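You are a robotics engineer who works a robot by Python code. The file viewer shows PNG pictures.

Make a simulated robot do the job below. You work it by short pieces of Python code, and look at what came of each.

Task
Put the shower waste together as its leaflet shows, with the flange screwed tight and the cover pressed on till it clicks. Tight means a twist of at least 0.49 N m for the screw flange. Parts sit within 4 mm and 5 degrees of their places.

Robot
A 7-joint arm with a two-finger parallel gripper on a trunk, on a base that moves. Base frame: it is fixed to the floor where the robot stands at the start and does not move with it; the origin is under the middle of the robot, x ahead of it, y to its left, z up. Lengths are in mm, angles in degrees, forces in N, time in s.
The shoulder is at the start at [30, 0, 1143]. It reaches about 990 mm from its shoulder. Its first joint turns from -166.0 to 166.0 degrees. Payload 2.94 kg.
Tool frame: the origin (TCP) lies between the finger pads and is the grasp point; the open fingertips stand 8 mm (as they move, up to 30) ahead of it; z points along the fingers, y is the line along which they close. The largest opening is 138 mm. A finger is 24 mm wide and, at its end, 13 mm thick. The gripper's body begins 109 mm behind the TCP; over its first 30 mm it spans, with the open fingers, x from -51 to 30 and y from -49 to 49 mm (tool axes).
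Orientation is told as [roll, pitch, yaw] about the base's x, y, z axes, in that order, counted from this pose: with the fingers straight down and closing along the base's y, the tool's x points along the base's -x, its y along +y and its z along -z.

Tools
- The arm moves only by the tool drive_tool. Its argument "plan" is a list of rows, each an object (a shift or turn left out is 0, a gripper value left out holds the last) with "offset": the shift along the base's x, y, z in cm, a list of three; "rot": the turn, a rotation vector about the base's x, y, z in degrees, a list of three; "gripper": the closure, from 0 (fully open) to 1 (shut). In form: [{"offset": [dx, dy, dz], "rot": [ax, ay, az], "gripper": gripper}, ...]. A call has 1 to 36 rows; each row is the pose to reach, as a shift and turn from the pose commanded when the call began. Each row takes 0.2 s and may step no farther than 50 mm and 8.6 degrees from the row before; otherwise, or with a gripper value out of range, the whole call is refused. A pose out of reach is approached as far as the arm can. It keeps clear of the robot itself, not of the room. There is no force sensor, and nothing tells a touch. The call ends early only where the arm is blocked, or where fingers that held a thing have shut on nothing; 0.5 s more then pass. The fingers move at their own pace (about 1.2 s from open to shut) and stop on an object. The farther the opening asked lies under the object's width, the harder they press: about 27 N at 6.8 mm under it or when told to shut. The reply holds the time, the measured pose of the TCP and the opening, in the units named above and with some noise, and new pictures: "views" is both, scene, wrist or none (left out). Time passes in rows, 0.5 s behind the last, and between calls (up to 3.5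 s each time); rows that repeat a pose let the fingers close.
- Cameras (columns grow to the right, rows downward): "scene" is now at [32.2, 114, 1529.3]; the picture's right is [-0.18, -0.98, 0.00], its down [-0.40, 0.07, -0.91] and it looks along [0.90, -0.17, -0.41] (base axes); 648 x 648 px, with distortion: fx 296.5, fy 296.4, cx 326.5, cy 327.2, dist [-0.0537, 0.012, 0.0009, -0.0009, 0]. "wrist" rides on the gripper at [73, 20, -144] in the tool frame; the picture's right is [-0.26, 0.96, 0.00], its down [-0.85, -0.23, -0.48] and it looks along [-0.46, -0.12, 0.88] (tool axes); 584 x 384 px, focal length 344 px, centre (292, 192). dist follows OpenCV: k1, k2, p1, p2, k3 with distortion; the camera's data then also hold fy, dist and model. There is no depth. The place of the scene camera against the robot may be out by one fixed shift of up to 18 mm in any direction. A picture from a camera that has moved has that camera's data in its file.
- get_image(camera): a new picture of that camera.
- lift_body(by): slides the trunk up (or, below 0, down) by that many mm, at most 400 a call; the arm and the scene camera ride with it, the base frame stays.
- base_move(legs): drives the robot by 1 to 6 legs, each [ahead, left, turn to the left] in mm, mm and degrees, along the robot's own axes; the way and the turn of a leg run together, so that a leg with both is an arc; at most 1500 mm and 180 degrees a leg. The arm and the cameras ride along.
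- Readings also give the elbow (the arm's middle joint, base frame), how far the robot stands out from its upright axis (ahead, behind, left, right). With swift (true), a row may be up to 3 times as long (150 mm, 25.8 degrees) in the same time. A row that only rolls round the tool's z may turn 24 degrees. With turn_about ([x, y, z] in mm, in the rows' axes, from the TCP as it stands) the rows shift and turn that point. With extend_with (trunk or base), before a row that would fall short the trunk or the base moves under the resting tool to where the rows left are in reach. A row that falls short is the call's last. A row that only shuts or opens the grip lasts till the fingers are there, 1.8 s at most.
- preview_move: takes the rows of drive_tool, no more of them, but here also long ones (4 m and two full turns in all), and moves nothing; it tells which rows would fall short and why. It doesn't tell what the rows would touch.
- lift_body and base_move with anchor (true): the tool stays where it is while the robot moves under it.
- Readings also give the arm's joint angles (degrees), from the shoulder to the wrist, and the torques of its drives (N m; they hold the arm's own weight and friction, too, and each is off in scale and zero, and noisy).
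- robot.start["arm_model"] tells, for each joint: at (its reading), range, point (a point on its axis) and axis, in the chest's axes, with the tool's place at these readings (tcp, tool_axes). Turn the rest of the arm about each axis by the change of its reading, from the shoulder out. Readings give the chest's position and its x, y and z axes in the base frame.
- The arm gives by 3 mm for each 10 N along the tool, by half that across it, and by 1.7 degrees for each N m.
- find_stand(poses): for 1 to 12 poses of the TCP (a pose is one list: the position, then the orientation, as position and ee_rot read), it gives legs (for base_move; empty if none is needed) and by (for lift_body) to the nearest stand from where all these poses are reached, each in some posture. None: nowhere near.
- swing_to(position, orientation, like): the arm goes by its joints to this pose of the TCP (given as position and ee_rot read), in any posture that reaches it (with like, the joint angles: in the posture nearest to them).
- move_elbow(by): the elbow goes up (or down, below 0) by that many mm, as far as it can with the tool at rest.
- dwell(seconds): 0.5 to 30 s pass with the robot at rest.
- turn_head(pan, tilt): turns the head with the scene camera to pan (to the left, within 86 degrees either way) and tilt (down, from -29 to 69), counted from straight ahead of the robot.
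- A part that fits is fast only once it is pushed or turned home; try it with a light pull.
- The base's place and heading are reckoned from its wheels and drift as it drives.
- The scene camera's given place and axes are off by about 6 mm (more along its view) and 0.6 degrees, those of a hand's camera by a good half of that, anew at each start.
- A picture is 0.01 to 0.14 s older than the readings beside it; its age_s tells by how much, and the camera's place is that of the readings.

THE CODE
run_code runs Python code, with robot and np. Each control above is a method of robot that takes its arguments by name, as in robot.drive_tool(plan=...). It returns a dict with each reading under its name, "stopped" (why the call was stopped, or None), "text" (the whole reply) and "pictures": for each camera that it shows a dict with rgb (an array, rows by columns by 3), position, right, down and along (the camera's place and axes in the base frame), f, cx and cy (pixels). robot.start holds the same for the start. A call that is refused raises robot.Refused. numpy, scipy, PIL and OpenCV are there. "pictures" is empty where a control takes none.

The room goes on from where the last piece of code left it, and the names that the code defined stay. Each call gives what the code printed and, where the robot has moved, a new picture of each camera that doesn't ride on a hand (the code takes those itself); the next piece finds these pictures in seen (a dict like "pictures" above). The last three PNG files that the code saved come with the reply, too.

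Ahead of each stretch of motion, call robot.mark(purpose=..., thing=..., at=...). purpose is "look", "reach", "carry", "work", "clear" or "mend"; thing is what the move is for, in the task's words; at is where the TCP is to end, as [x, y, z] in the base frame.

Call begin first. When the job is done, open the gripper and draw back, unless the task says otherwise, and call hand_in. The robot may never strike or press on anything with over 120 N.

Request:
begin()

```text
The code runs in /workdir/runs/start0.
time_s: 0.0
position: [251.9, -237.4, 1166.3]
ee_rot: [0.0, 0.1, 0.0]
gripper_width: 138.1
joint angles: [5.8, -11.2, -35.7, 115.2, -6.7, 74.0, -39.1]
joint torques: [-0.57, -3.63, 1.21, -7.44, 0.02, 0.0, 0.01]
elbow: [-12.4, -14.8, 1500.7]
trunk travel left (down, up): [-363.0, 91.0]
robot x, y, heading: [-0.1, -0.0, 0.2]
stands out: [302.0, 283.0, 283.0, 330.0]
chest position: [0.7, -0.4, 1143.8]
chest axes: [[1.0, 0.0, 0.0], [0.0, 1.0, 0.0], [0.0, 0.0, 1.0]]
head pan, tilt: [-10.6, 24.1]
at 0 s; pictures: scene
```

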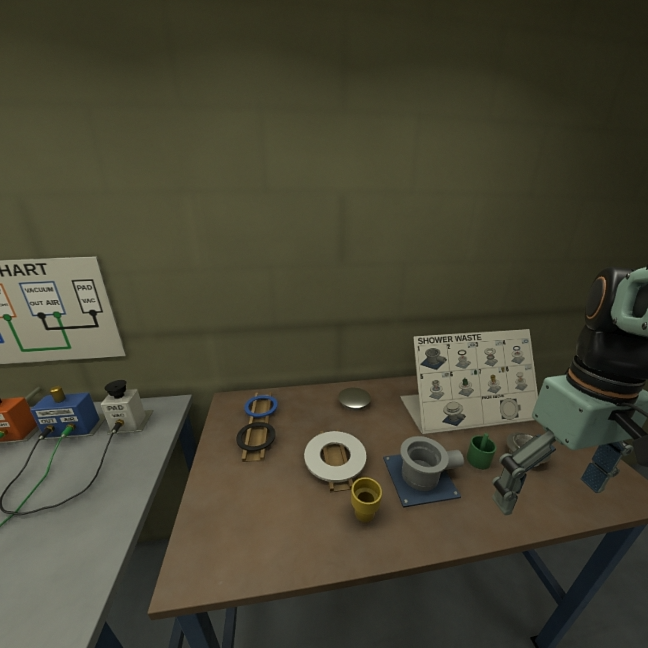

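```python
from PIL import Image
import cv2, json
print({k:v for k,v in robot.start.items() if k not in('pictures','text')})
r=robot.get_image(camera='scene')
p=r['pictures']['scene']
print({k:v for k,v in p.items() if k!='rgb'})
S0=p
Image.fromarray(p['rgb']).crop((390,310,560,450)).resize((1360,1120),Image.LANCZOS).save('leaf.png')
Image.fromarray(p['rgb']).crop((220,370,570,540)).resize((1400,680),Image.LANCZOS).save('parts.png')
r=robot.get_image(camera='wrist')
p=r['pictures']['wrist']; W0=p
print({k:v for k,v in p.items() if k!='rgb'})
Image.fromarray(p['rgb']).resize((1168,768),Image.LANCZOS).save('w.png')
```

```text
{'stopped': None, 'time_s': 0.0, 'position': [251.9, -237.4, 1166.3], 'ee_rot': [0.0, 0.1, 0.0], 'gripper_width': 138.1, 'joint angles': [5.8, -11.2, -35.7, 115.2, -6.7, 74.0, -39.1], 'joint torques': [-0.57, -3.63, 1.21, -7.44, 0.02, 0.0, 0.01], 'elbow': [-12.4, -14.8, 1500.7], 'trunk travel left (down, up)': [-363.0, 91.0], 'robot x, y, heading': [-0.1, -0.0, 0.2], 'stands out': [302.0, 283.0, 283.0, 330.0], 'chest position': [0.7, -0.4, 1143.8], 'chest axes': [[1.0, 0.0, 0.0], [0.0, 1.0, 0.0], [0.0, 0.0, 1.0]], 'head pan, tilt': [-10.6, 24.1], 'arm_model': {'at': [5.81, -11.16, -35.72, 115.24, -6.74, 73.96, -39.13], 'range': [[-164.0, 164.0], [-84.0, 118.0], [-147.0, 147.0], [2.0, 147.0], [-164.0, 164.0], [-115.0, 115.0], [-172.0, 172.0]], 'point': [[30.0, 0.0, -140.0], [30.0, 0.0, 0.0], [9.2, 2.1, 106.0], [-14.2, -15.6, 358.6], [74.0, -92.6, 360.3], [251.4, -236.9, 294.5], [251.4, -236.9, 224.5]], 'axis': [[0.0, 0.0, -1.0], [0.1012, 0.9949, 0.0], [-0.1925, 0.0196, 0.9811], [0.652, 0.7497, 0.113], [0.7454, -0.6067, -0.2762], [0.6312, 0.7756, 0.0001], [0.0002, 0.0, -1.0]], 'slides': [False, False, False, False, False, False, False], 'tcp': [251.5,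 -236.9, 22.5], 'tool_axes': [[-1.0, 0.0001, -0.0002], [0.0001, 1.0, 0.0], [0.0002, 0.0, -1.0]]}}
{'position': array([  32.2,  114. , 1529.3]), 'right': array([-0.1836, -0.983 ,  0.    ]), 'down': array([-0.4008,  0.0749, -0.9131]), 'along': array([ 0.8976, -0.1677, -0.4077]), 'f': 296.5, 'cx': 326.5, 'cy': 327.2, 'fy': 296.4, 'dist': array([-0.0537,  0.012 ,  0.0009, -0.0009,  0.    ]), 'model': 'radial', 'age_s': 0.121}
{'position': array([ 178.6, -215.3, 1311.1]), 'right': array([2.627e-01, 9.648e-01, 7.000e-04]), 'down': array([ 0.8487, -0.2314,  0.4756]), 'along': array([ 0.459 , -0.1244, -0.8797]), 'f': 344.4, 'cx': 292.0, 'cy': 192.0, 'age_s': 0.104}
at 0 s; pictures: leaf.png, parts.png, w.png
```

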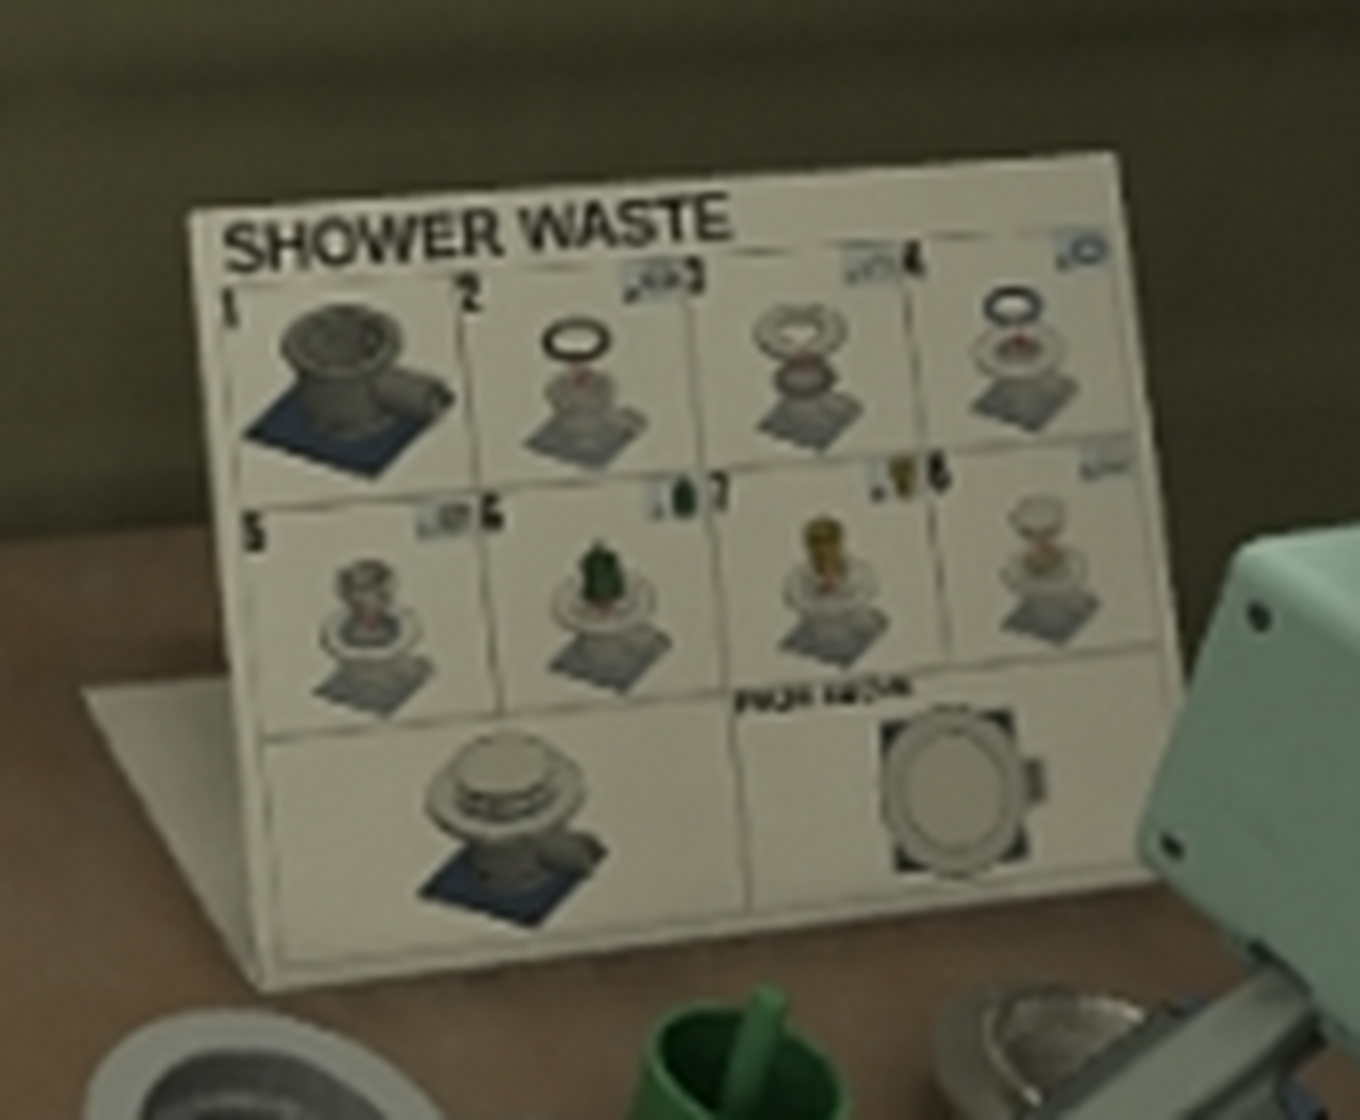

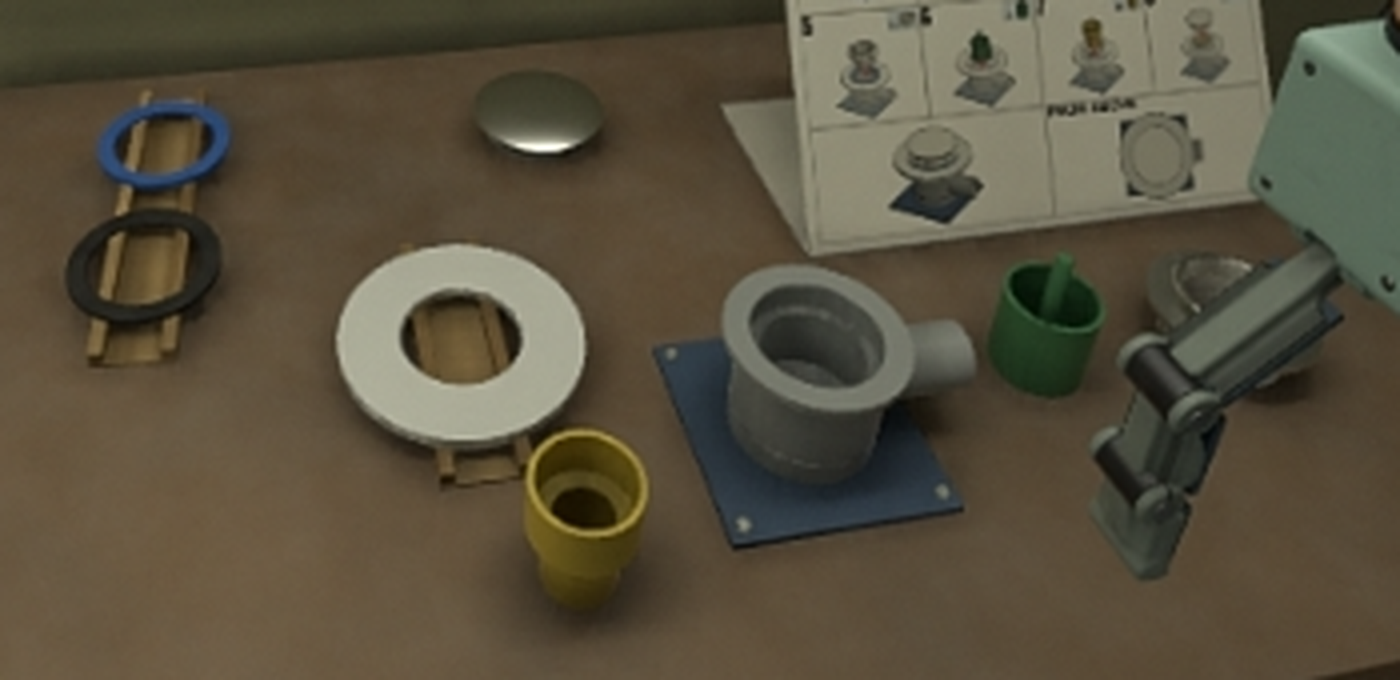

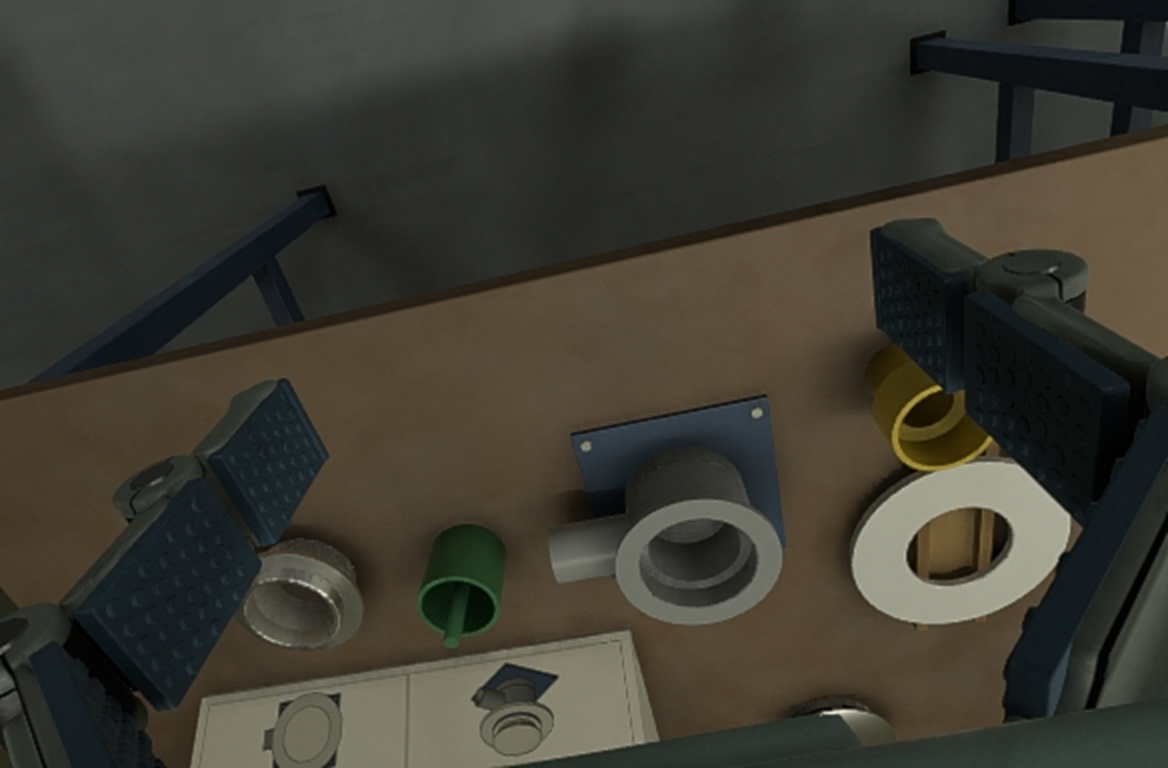

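```python
from scipy.spatial.transform import Rotation as Rot
from scipy.optimize import least_squares
def grab(cam,n=6):
    ps=[robot.get_image(camera=cam)['pictures'][cam] for _ in range(n)]
    p=dict(ps[0]); p['rgb']=np.mean([q['rgb'].astype(float) for q in ps],0)
    for k in('position','right','down','along'): p[k]=np.mean([q[k] for q in ps],0)
    return p
def Kd(p):
    K=np.array([[p['f'],0,p['cx']],[0,p.get('fy',p['f']),p['cy']],[0,0,1.]])
    return K,np.array(p.get('dist',np.zeros(5)),float)
def Rc(p): 
    M=np.array([p['right'],p['down'],p['along']]); U,_,V=np.linalg.svd(M); return U@V
def ray(p,u,v):
    K,d=Kd(p); x=cv2.undistortPoints(np.array([[[u,v]]],float),K,d)[0,0]
    w=Rc(p).T@np.array([x[0],x[1],1]); return w/np.linalg.norm(w)
def proj(p,X):
    X=np.atleast_2d(np.array(X,float)); K,d=Kd(p)
    c=(X-p['position'])@Rc(p).T
    return cv2.projectPoints(c,np.zeros(3),np.zeros(3),K,d)[0][:,0]
def onz(p,u,v,z):
    w=ray(p,u,v); return p['position']+w*(z-p['position'][2])/w[2]
def tri(obs):
    A=np.zeros((3,3));b=np.zeros(3)
    for p,u,v in obs:
        w=ray(p,u,v);M=np.eye(3)-np.outer(w,w);A+=M;b+=M@p['position']
    X=np.linalg.solve(A,b)
    return X,[round(float(np.linalg.norm(np.cross(X-p['position'],ray(p,u,v)))),1) for p,u,v in obs]
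from PIL import ImageDraw
def zoom(p,box,s,name,curves=(),gain=1.0,grid=10,flip=False):
    a=np.clip(p['rgb']*gain,0,255).astype(np.uint8)
    im=Image.fromarray(a).crop(box).resize((int((box[2]-box[0])*s),int((box[3]-box[1])*s)),Image.BICUBIC)
    d=ImageDraw.Draw(im)
    for c in curves:
        uv=proj(p,c)
        for u,v in uv:
            x=(u+.5-box[0])*s;y=(v+.5-box[1])*s
            d.ellipse((x-1,y-1,x+1,y+1),fill=(255,0,0))
    if grid:
        for u in range(-(-box[0]//grid)*grid,box[2],grid):
            x=(u+.5-box[0])*s; d.line((x,0,x,8),fill=(255,255,0)); d.text((x+2,8),str(u),fill=(255,255,0))
        for v in range(-(-box[1]//grid)*grid,box[3],grid):
            y=(v+.5-box[1])*s; d.line((0,y,8,y),fill=(255,255,0)); d.text((10,y-5),str(v),fill=(255,255,0))
    if flip: im=im.rotate(180)
    im.save(name)
def circ(c,r,n=72):
    t=np.linspace(0,2*np.pi,n,endpoint=False)
    return np.c_[c[0]+r*np.cos(t),c[1]+r*np.sin(t),np.full(n,c[2])]
S0=grab('scene',10);W0=grab('wrist',10)
zoom(S0,(370,410,560,520),8,'a.png',gain=1.5)
zoom(W0,(190,180,410,350),7,'b.png',gain=1.5)
zoom(S0,(225,380,390,530),8,'c.png',gain=1.5)
```

```text
at 0 s; pictures: a.png, b.png, c.png
```

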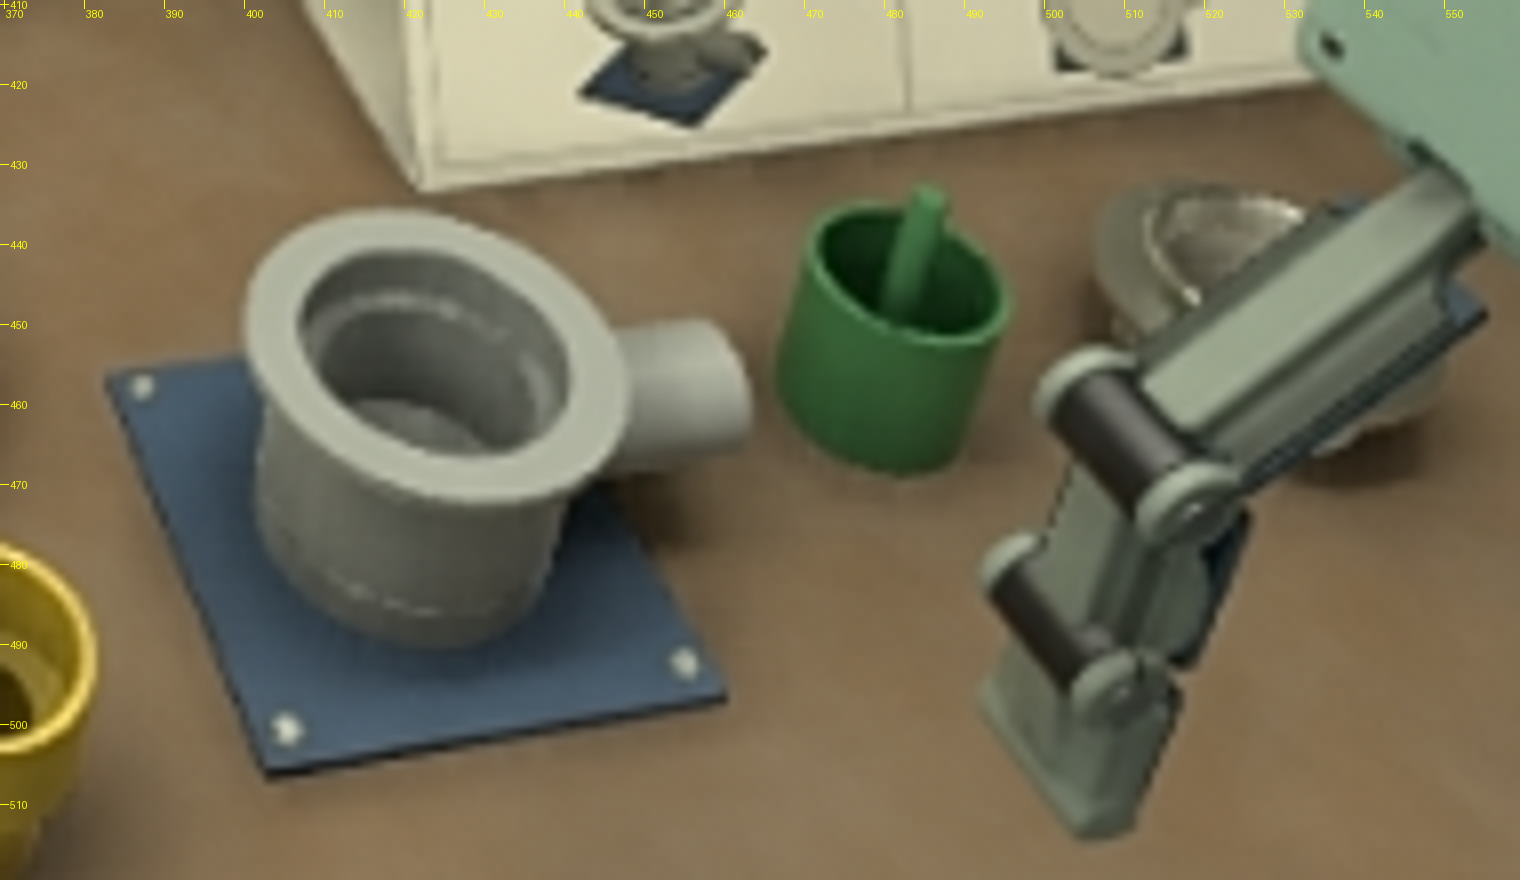

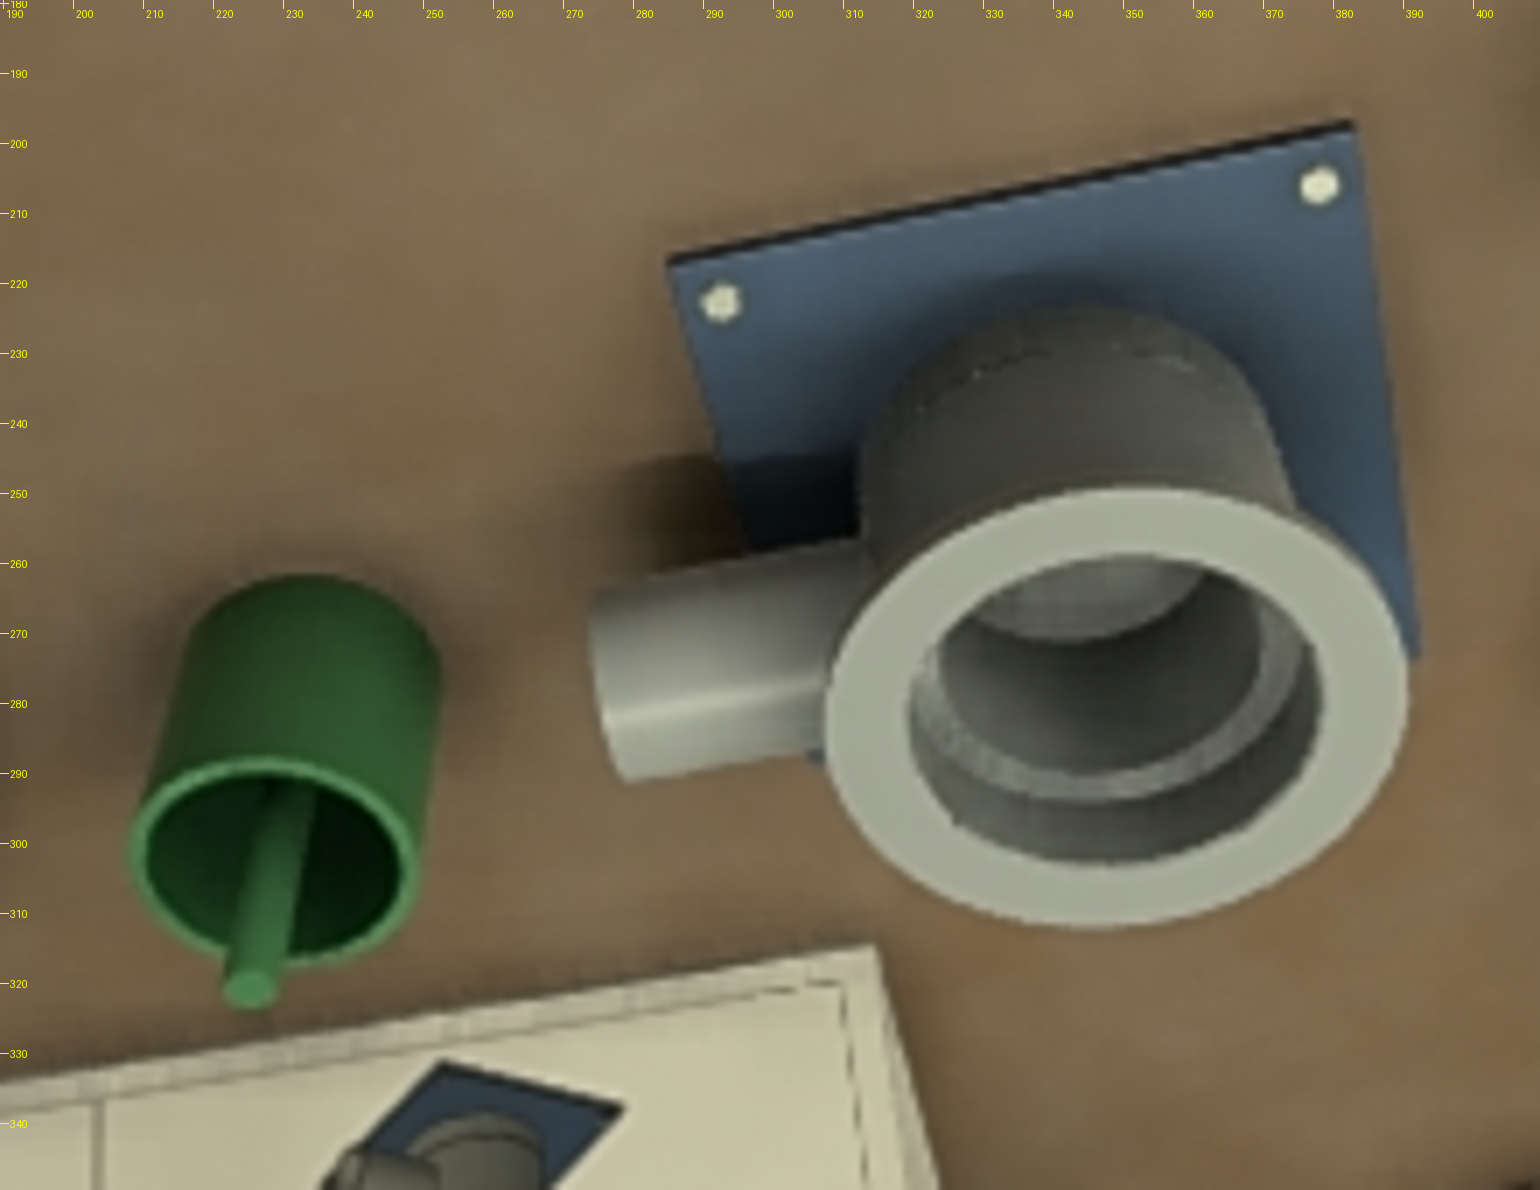

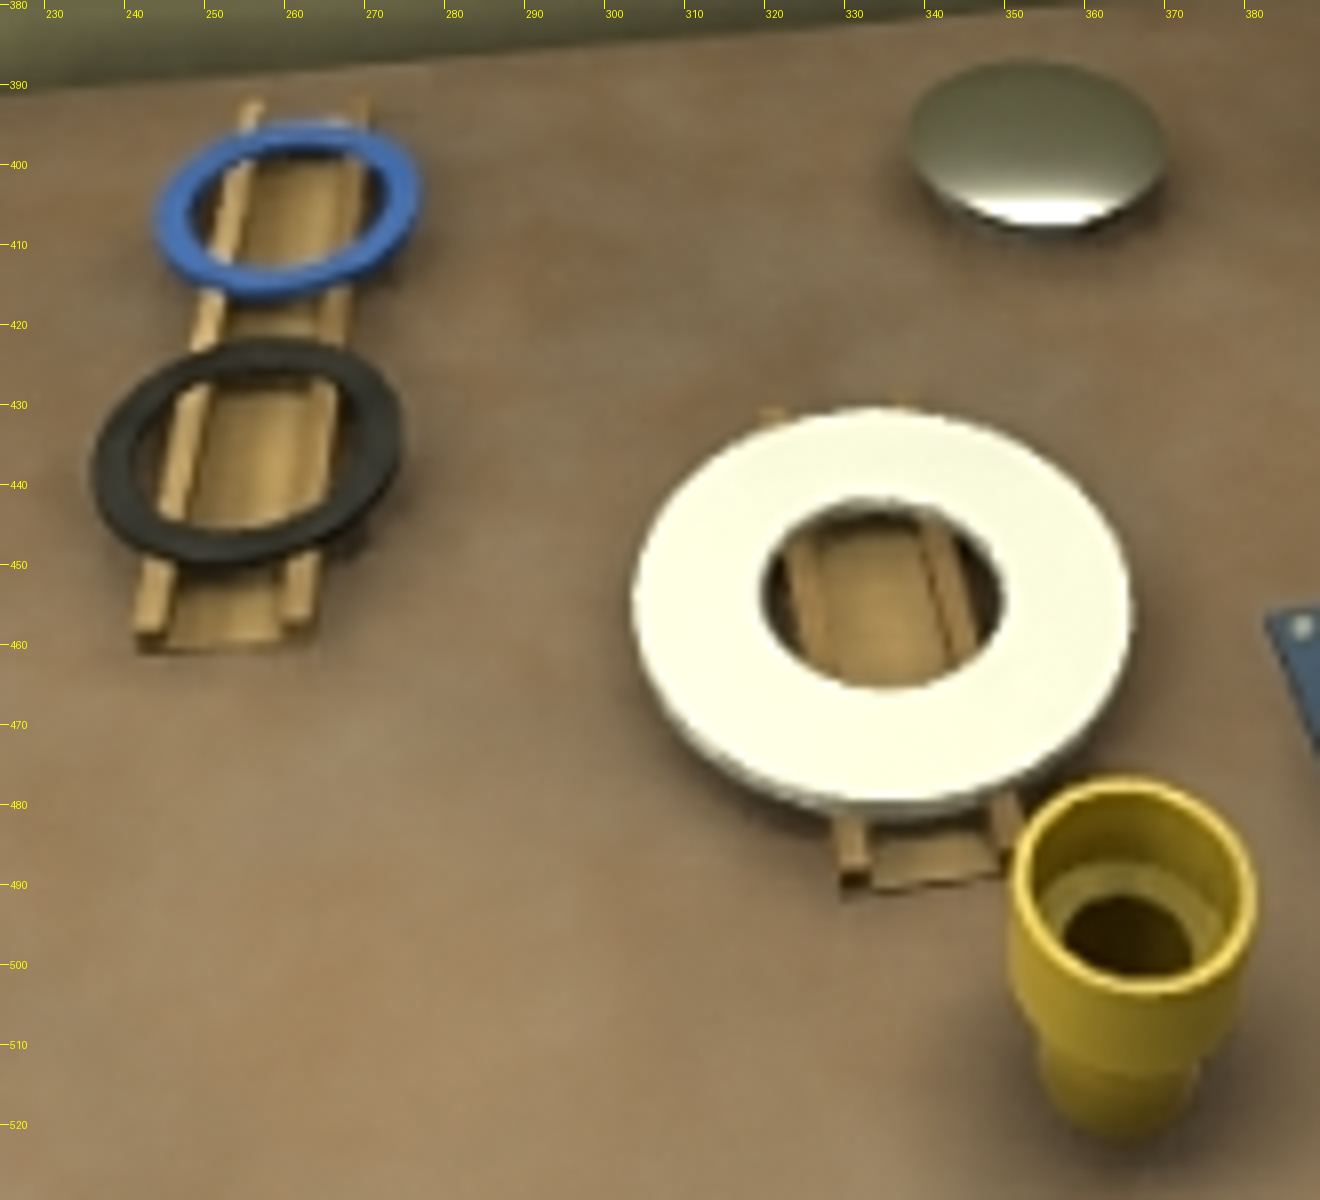

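```python
def px(box,s,x,y): return (box[0]+x/s-.5, box[1]+y/s-.5)
A=(370,410);B=(190,180);C=(225,380)
pairs={'screwL':((287,729),(1319,185)),'screwR':((684,662),(721,302)),'cornL':((268,772),(1355,128)),'cornR':((727,695),(668,266)),'leaf':((420,190),(875,945)),'stem':((930,197),(250,990))}
for k,(a,b) in pairs.items():
    print(k,tri([(S0,*px(A,8,*a)),(W0,*px(B,7,*b))]))
zoom(W0,(420,160,560,330),7,'b.png',gain=1.3)
zoom(W0,(100,250,200,340),10,'a.png',gain=1.5)
```

```text
screwL (array([ 463.29241533, -159.89882497,  863.6553264 ]), [5.0, 5.0])
screwR (array([ 460.12451863, -291.87095826,  861.59107318]), [4.7, 4.7])
cornL (array([ 453.68687469, -149.98677893,  859.95206254]), [5.0, 5.0])
cornR (array([ 450.50456345, -301.60612242,  856.72825324]), [5.1, 5.1])
leaf (array([ 660.81044854, -303.83583395,  865.25361271]), [4.2, 4.2])
stem (array([ 534.82472613, -410.9333404 ,  960.18964516]), [4.9, 4.9])
at 0 s; pictures: b.png, a.png
```

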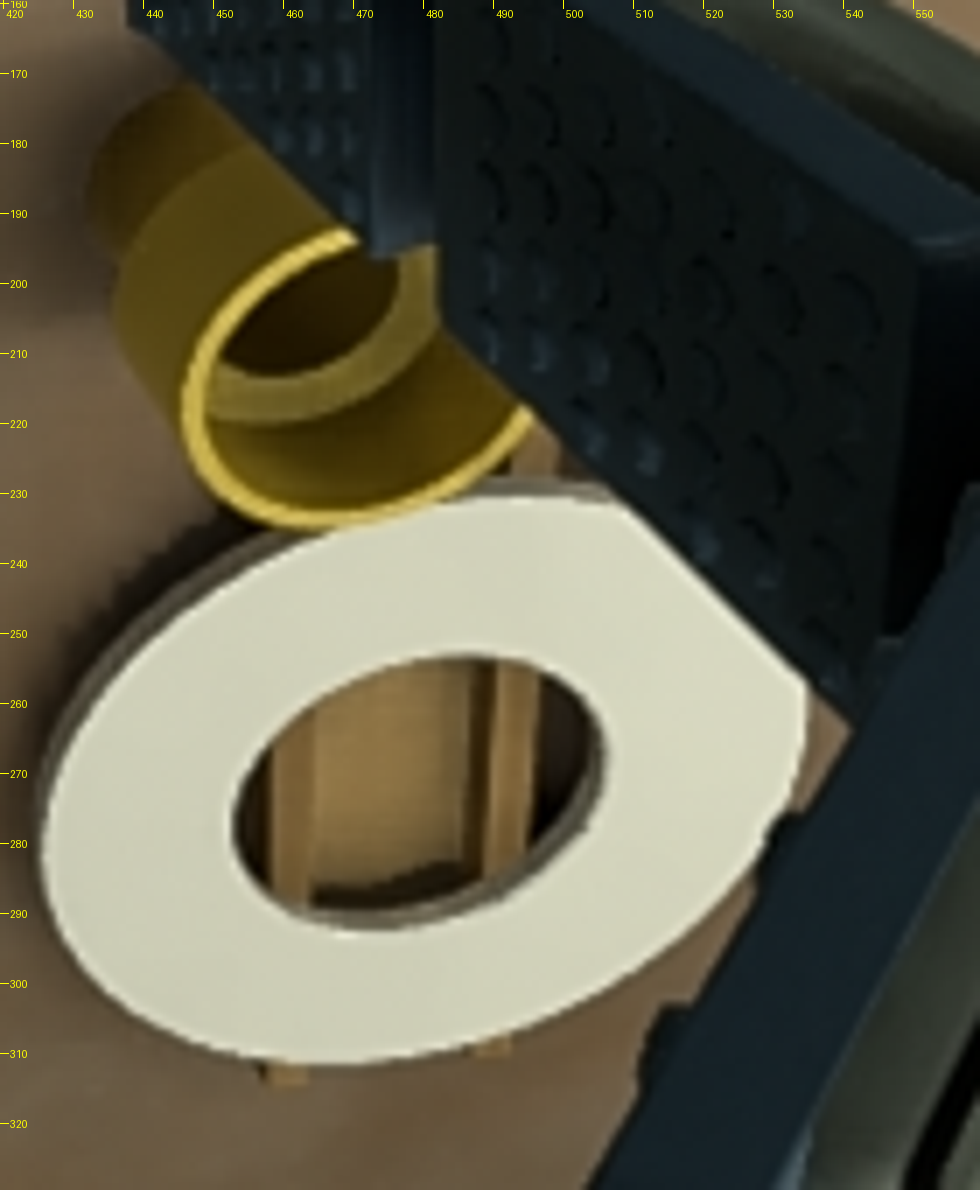

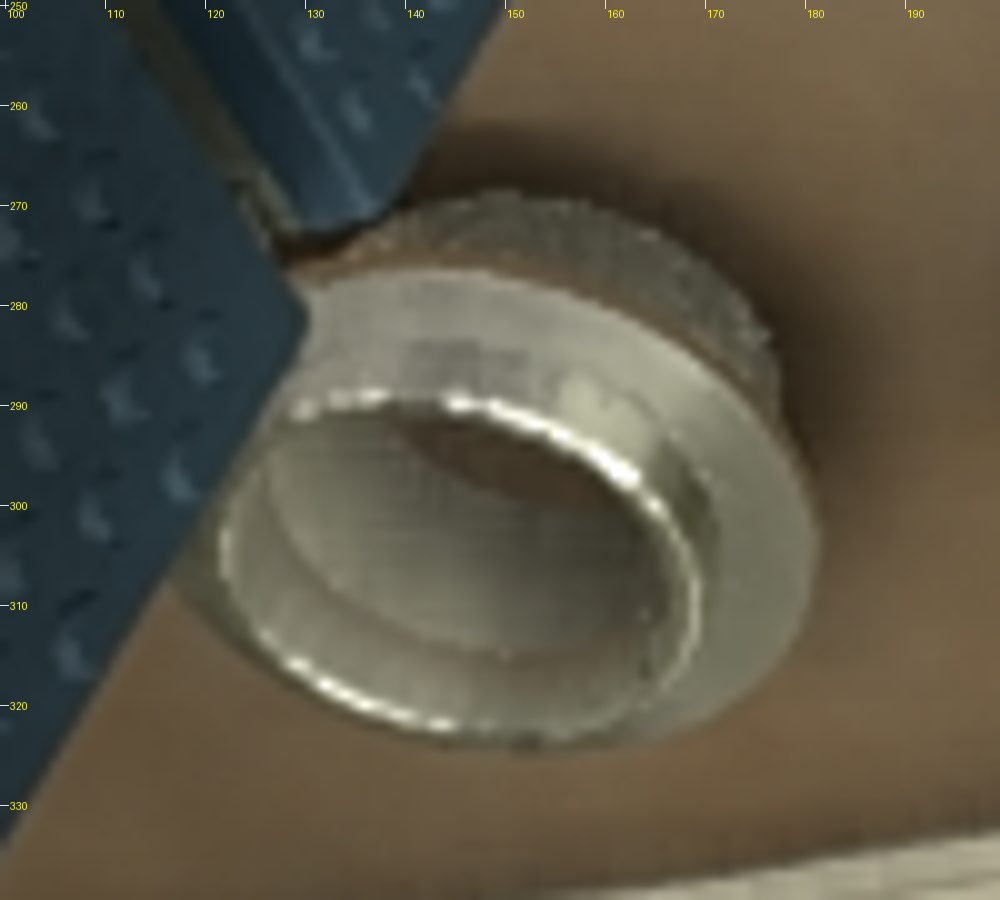

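```python
def fitc(p,pts,z):
    P=np.array([onz(p,u,v,z) for u,v in pts])[:,:2]
    c=np.linalg.lstsq(np.c_[2*P,np.ones(len(P))],(P**2).sum(1),rcond=None)[0]
    r=np.sqrt(c[2]+c[0]**2+c[1]**2)
    return np.round([c[0],c[1],z,2*r,np.std(np.linalg.norm(P-c[:2],axis=1))],1)
def L(box,s,pts): return [px(box,s,*q) for q in pts]
np.set_printoptions(suppress=True,precision=2,linewidth=160)
D={
'bodyS':(S0,L(A,8,[(245,320),(390,210),(630,400),(490,500),(330,445),(550,270)]),[935,945,955]),
'bodyW':(W0,L(B,7,[(826,720),(1140,487),(1408,700),(1090,927),(900,860),(1320,545)]),[935,945,955]),
'bodyinW':(W0,L(B,7,[(909,715),(1130,554),(1323,700),(1100,865)]),[945]),
'whiteS':(S0,L(C,8,[(633,605),(880,408),(1131,605),(880,800)]),[875,885]),
'whiteinS':(S0,L(C,8,[(760,595),(880,496),(1006,597),(885,689)]),[875,885]),
'whiteW':(W0,L((420,160),7,[(42,850),(330,1064),(806,720),(540,496),(200,600),(650,955)]),[875,885]),
'whiteinW':(W0,L((420,160),7,[(231,820),(370,930),(607,755),(470,653)]),[875,885]),
'blackS':(S0,L(C,8,[(91,470),(270,339),(404,430),(225,562)]),[875]),
'blackinS':(S0,L(C,8,[(132,465),(265,370),(365,432),(230,530)]),[875]),
'blueS':(S0,L(C,8,[(155,220),(310,122),(423,190),(265,292)]),[875]),
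'blueinS':(S0,L(C,8,[(190,215),(305,147),(387,195),(270,267)]),[875]),
'coverS':(S0,L(C,8,[(908,142),(1030,60),(1167,152),(1045,230)]),[870]),
'yelS':(S0,L(C,8,[(1014,880),(1125,777),(1256,890),(1145,993)]),[930,940,950]),
'yelW':(W0,L((420,160),7,[(181,415),(315,530),(350,228),(520,440),(230,300)]),[930,940,950]),
'grS':(S0,L(A,8,[(806,255),(875,203),(1012,300),(945,346)]),[915,925,935]),
'grW':(W0,L(B,7,[(131,855),(265,757),(420,875),(300,967)]),[915,925,935]),
'flW':(W0,L((100,250),10,[(820,545),(440,268),(540,752),(175,600),(700,345)]),[885,895]),
'fltopW':(W0,L((100,250),10,[(218,545),(420,390),(703,590),(500,733)]),[895,905]),
}
for k,(p,pts,zs) in D.items():
    for z in zs: print(k,fitc(p,pts,z))
for n,q in dict(tl=(149,612),tr=(647,520),bl=(214,393)).items(): print(n,onz(S0,*q,857))
```

```text
bodyS [ 525.8 -230.   935.   116.8    0.9]
bodyS [ 517.5 -224.2  945.   114.8    0.9]
bodyS [ 509.2 -218.4  955.   112.8    0.9]
bodyW [ 539.9 -228.1  935.   119.1    0.6]
bodyW [ 530.2 -227.7  945.   115.9    0.6]
bodyW [ 520.6 -227.4  955.   112.8    0.6]
bodyinW [ 529.2 -227.6  945.    82.8    0.1]
whiteS [623.7 -19.9 875.  173.    0. ]
whiteS [614.7 -17.9 885.  170.4   0. ]
whiteinS [622.7 -20.1 875.   85.6   0. ]
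whiteinS [613.7 -18.1 885.   84.3   0. ]
whiteW [635.6 -19.2 875.  173.7   0.4]
whiteW [625.2 -23.7 885.  169.7   0.4]
whiteinW [634.5 -19.1 875.   85.4   0.2]
whiteinW [624.1 -23.6 885.   83.5   0.2]
blackS [732.4 199.2 875.  114.5   0.3]
blackinS [731.1 199.  875.   83.7   1. ]
blueS [873.1 185.8 875.  112.9   0. ]
blueinS [871.8 186.2 875.   81.3   0.8]
coverS [ 862.9 -141.8  870.   119.     1.7]
yelS [457.5 -56.5 930.   67.8   0.1]
yelS [450.4 -53.6 940.   66.7   0.1]
yelS [443.3 -50.8 950.   65.5   0.1]
yelW [470.4 -51.  930.   68.6   0.1]
yelW [462.7 -55.3 940.   66.8   0.1]
yelW [455.1 -59.6 950.   65.    0.1]
grS [ 538.6 -416.6  915.    65.4    0.2]
grS [ 530.4 -408.   925.    64.3    0.2]
grS [ 522.1 -399.3  935.    63.3    0.2]
grW [ 552.  -420.2  915.    65.3    0.1]
grW [ 542.5 -415.   925.    63.6    0.1]
grW [ 533.1 -409.9  935.    62.     0.1]
flW [ 539.9 -568.3  885.   115.6    1.3]
flW [ 531.4 -560.   895.   112.9    1.2]
fltopW [ 540.9 -567.4  895.    79.6    0.1]
fltopW [ 532.2 -558.9  905.    77.7    0.1]
tl [340.03 379.74 857.  ]
tr [ 298.11 -694.03  857.  ]
bl [996.72 361.43 857.  ]
at 0 s; pictures: none, as the robot has not moved
```

```python
poses=[[738,199,885,0,0,0],[880,186,885,0,0,0],[870,-142,880,0,0,0],[535,-563,910,0,0,0],[461,-55,950,0,0,0],[527,-227,980,0,0,0],[527,-227,1110,0,0,0],[880,186,960,0,0,0],[461,-55,1100,0,0,0]]
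r=robot.find_stand(poses=poses);print(r['text'])
for q in poses[:4]:
    print(q,robot.find_stand(poses=[q])['text'])
zoom(S0,(0,324,648,648),2,'a.png',gain=2,grid=50)
zoom(W0,(0,0,584,384),2,'b.png',gain=2,grid=50)
for q in [(462,27),(160,100),(510,8)]: print(onz(W0,*q,0))
for q in [(0,199),(292,135),(583,70)]: print(onz(W0,*q,857))
```

```text
legs: None
by: None
[738, 199, 885, 0, 0, 0] legs: [[150.0, 75.0, 0.0]]
by: 0.0
[880, 186, 885, 0, 0, 0] legs: [[375.0, 0.0, 0.0]]
by: -300.0
[870, -142, 880, 0, 0, 0] legs: [[375.0, -75.0, 0.0]]
by: -300.0
[535, -563, 910, 0, 0, 0] legs: [[150.0, -150.0, 0.0]]
by: 0.0
[394.24 332.69   0.  ]
[ 349.96 -778.25    0.  ]
[377.46 490.39   0.  ]
[ 310.84 -709.34  857.  ]
[ 329.54 -256.08  857.  ]
[343.48 119.72 857.  ]
at 0 s; pictures: scene, a.png, b.png
```

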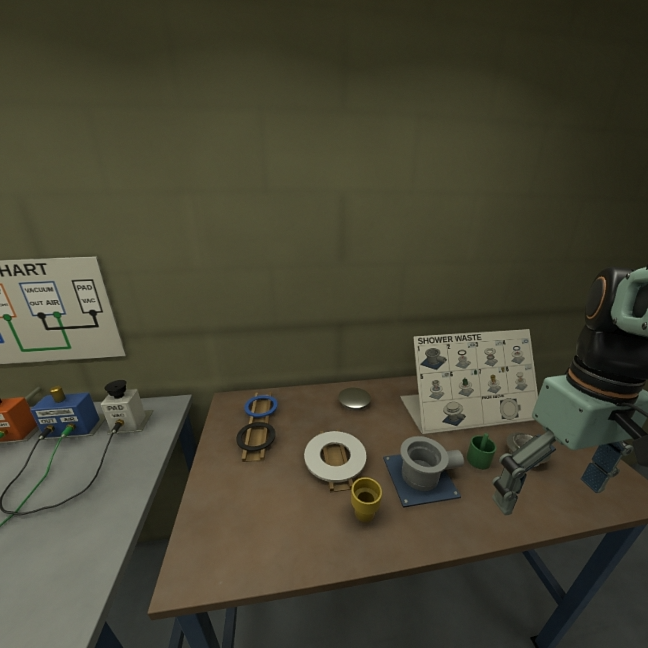

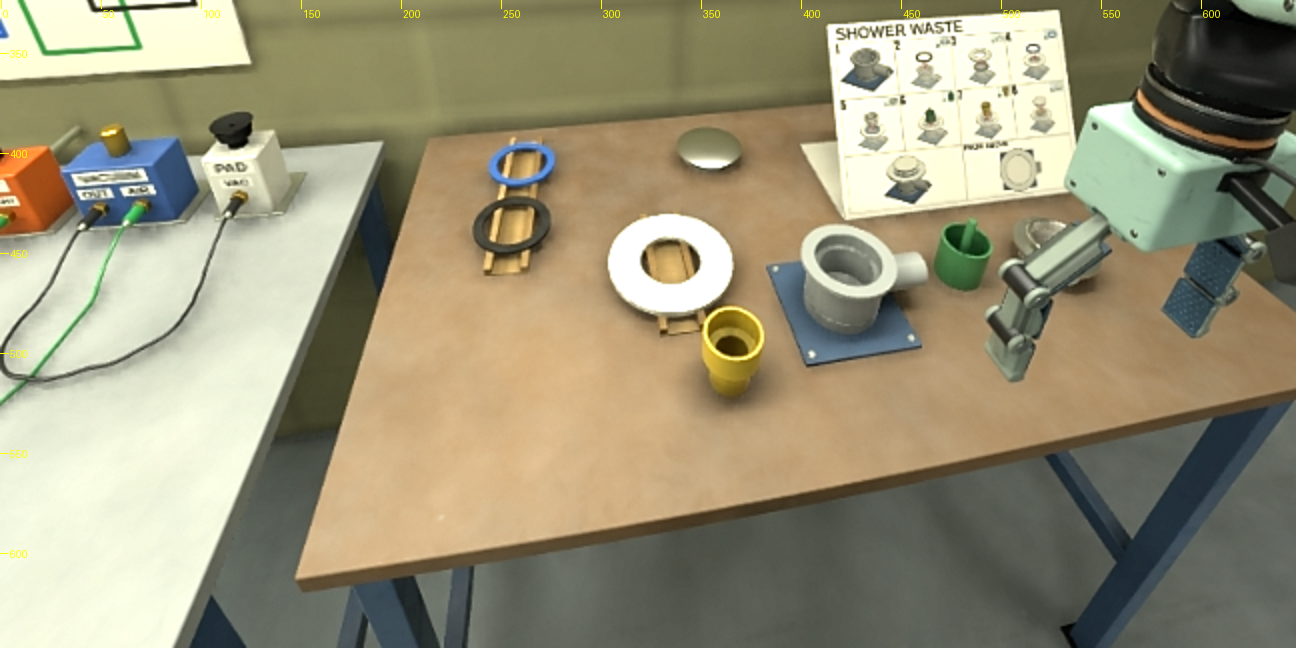

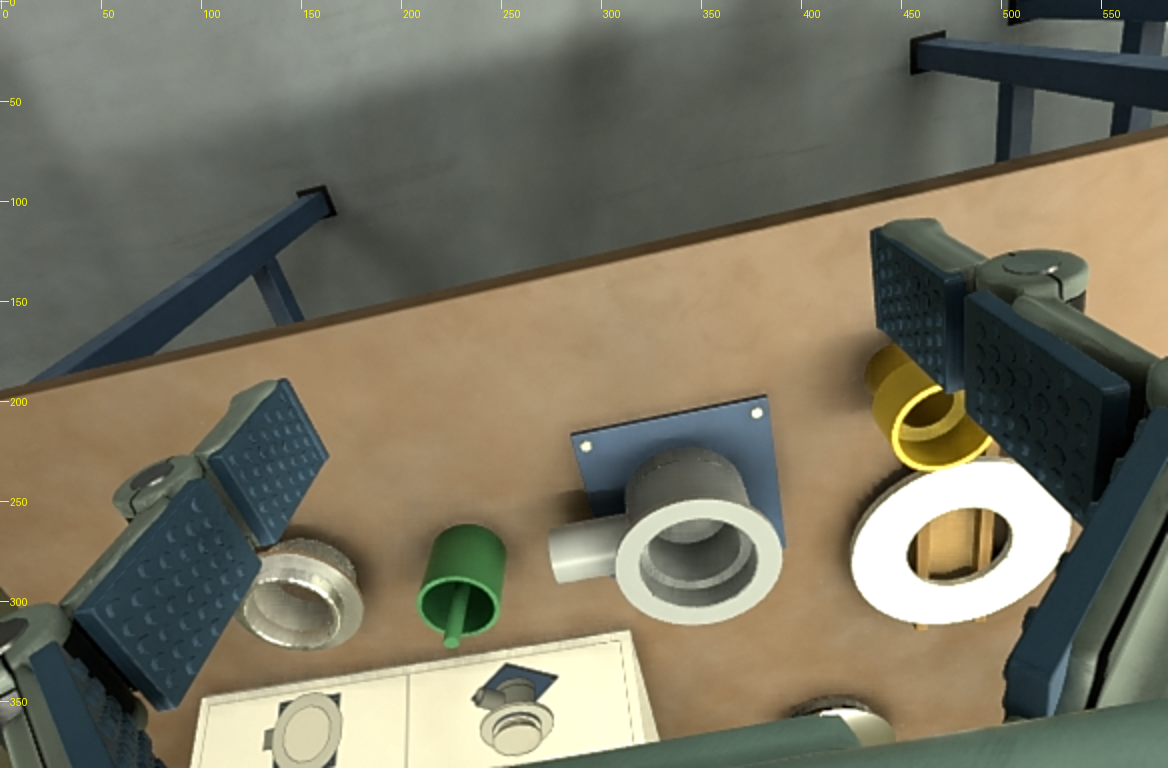

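```python
robot.mark(purpose='look',thing='shower waste parts and the table edge',at=[252,-237,1166])
r=robot.turn_head(pan=-15,tilt=56);print(r['text'])
S1=grab('scene',8)
print({k:v for k,v in S1.items() if k!='rgb'})
zoom(S1,(0,0,648,648),2,'a.png',gain=1.8,grid=50)
```

```text
time_s: 1.0
position: [251.9, -237.4, 1166.3]
ee_rot: [0.0, 0.1, 0.0]
gripper_width: 138.1
joint angles: [5.8, -11.2, -35.7, 115.2, -6.7, 74.0, -39.1]
joint torques: [-0.35, -3.51, 1.12, -7.49, -0.04, -0.02, -0.01]
elbow: [-12.4, -14.8, 1500.7]
trunk travel left (down, up): [-363.0, 91.0]
robot x, y, heading: [-0.1, -0.0, 0.2]
stands out: [302.0, 283.0, 283.0, 330.0]
chest position: [0.7, -0.4, 1143.8]
chest axes: [[1.0, 0.0, 0.0], [0.0, 1.0, 0.0], [0.0, 0.0, 1.0]]
head pan, tilt: [-10.6, 24.1]
cut short: leg 1
{'position': array([  32.2,  114. , 1529.3]), 'right': array([-0.18, -0.98,  0.  ]), 'down': array([-0.4 ,  0.07, -0.91]), 'along': array([ 0.9 , -0.17, -0.41]), 'f': 296.5, 'cx': 326.5, 'cy': 327.2, 'fy': 296.4, 'dist': array([-0.05,  0.01,  0.  , -0.  ,  0.  ]), 'model': 'radial', 'age_s': 0.122}
at 1 s; pictures: scene, a.png
```

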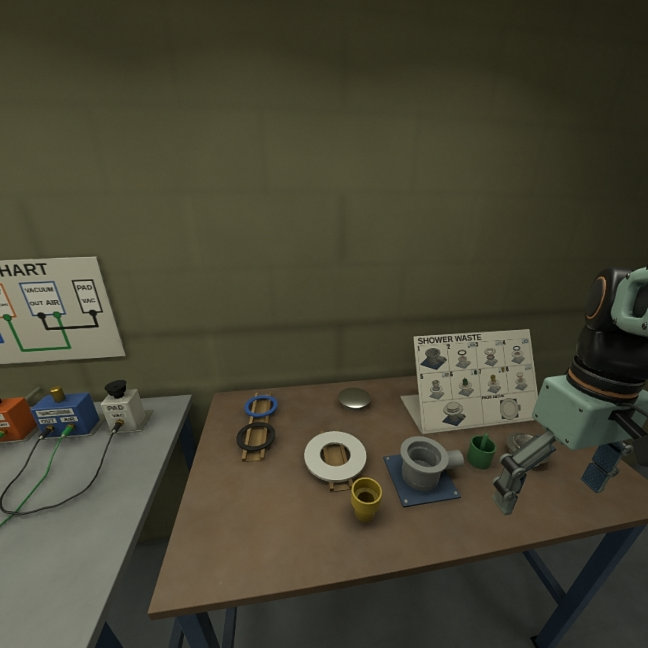

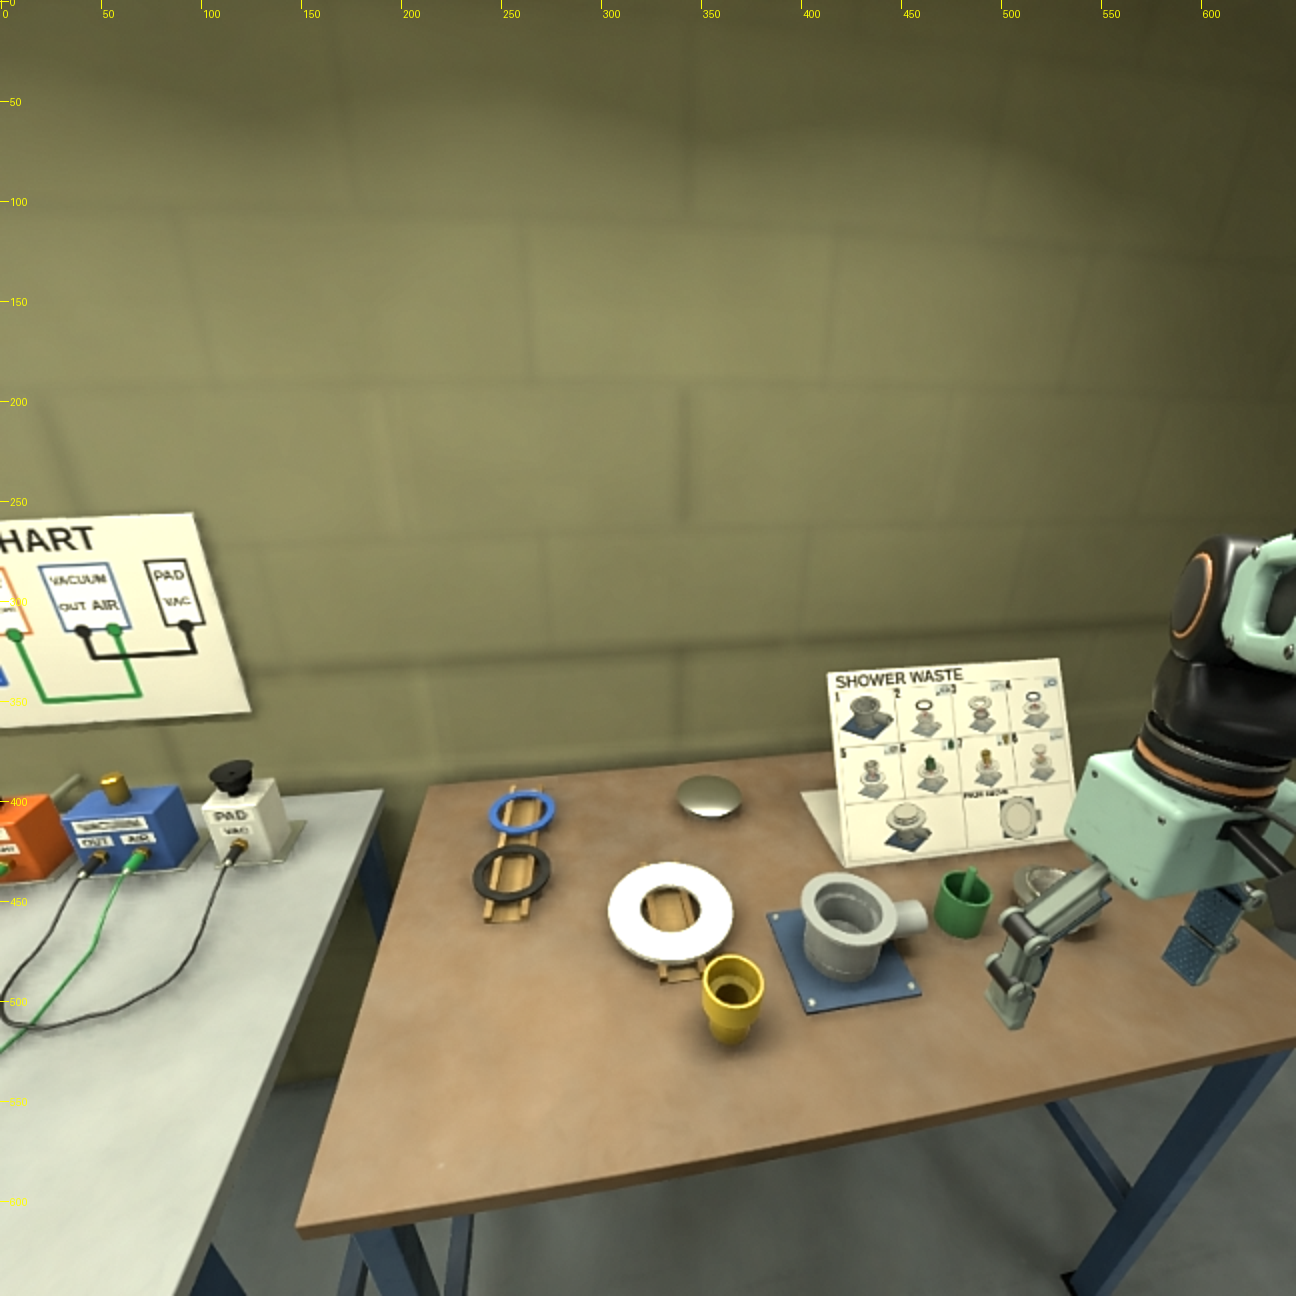

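```python
print(r['stopped'], [k for k in r])
AM=robot.start['arm_model']
def fk(q,full=False):
    T=np.eye(4);pts=[]
    for i in range(7):
        a=np.array(AM['axis'][i]);a/=np.linalg.norm(a);p=np.array(AM['point'][i])
        pts.append((T@np.r_[p,1])[:3])
        R=Rot.from_rotvec(a*np.radians(q[i]-AM['at'][i])).as_matrix()
        M=np.eye(4);M[:3,:3]=R;M[:3,3]=p-R@p
        T=T@M
    P=(T@np.r_[AM['tcp'],1])[:3];R=T[:3,:3]@np.array(AM['tool_axes']).T
    return (P,R,pts) if full else (P,R)
P=np.array(AM['point']);print(np.linalg.norm(P[3]-P[1]),np.linalg.norm(P[5]-P[3]))
print(fk([0,0,0,0,0,0,0],True))
cur=np.array(r['position'])
for x in (680,700,720,740,750):
    t=(np.array([x,0,890])-cur)/10
    print(x,robot.preview_move(plan=[{'offset':t.tolist()}])['text'])
```

```text
None ['stopped', 'text', 'time_s', 'position', 'ee_rot', 'gripper_width', 'joint angles', 'joint torques', 'elbow', 'trunk travel left (down, up)', 'robot x, y, heading', 'stands out', 'chest position', 'chest axes', 'head pan, tilt', 'cut short', 'pictures']
361.6503283559964 351.60469280144713
(array([ 30.08,   0.01, 981.97]), array([[ 1.,  0., -0.],
       [-0.,  1.,  0.],
       [ 0., -0.,  1.]]), [array([  30.,    0., -140.]), array([30.,  0.,  0.]), array([ 30.01,  -0.02, 108.04]), array([ 64.25,  -0.01, 360.02]), array([ 30.06,  -0.04, 472.01]), array([ 30.14,   0.01, 709.97]), array([ 30.15,   0.01, 779.97])])
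680 every row is in reach
700 every row is in reach
720 every row is in reach
740 every row is in reach
750 would fall short: row 1 (row 1: the arm is stretched; short by 8.0 mm and 0.0 degrees; no clear posture reaches the last pose from here; it does with the base 100.0 mm ahead and 0.0 to the left; it does with the tool turned by [0.0, -15.0, 0.0] degrees about the base axes; with extend_with the robot looks for a place from which the rows are in reach)
at 1 s; pictures: scene
```

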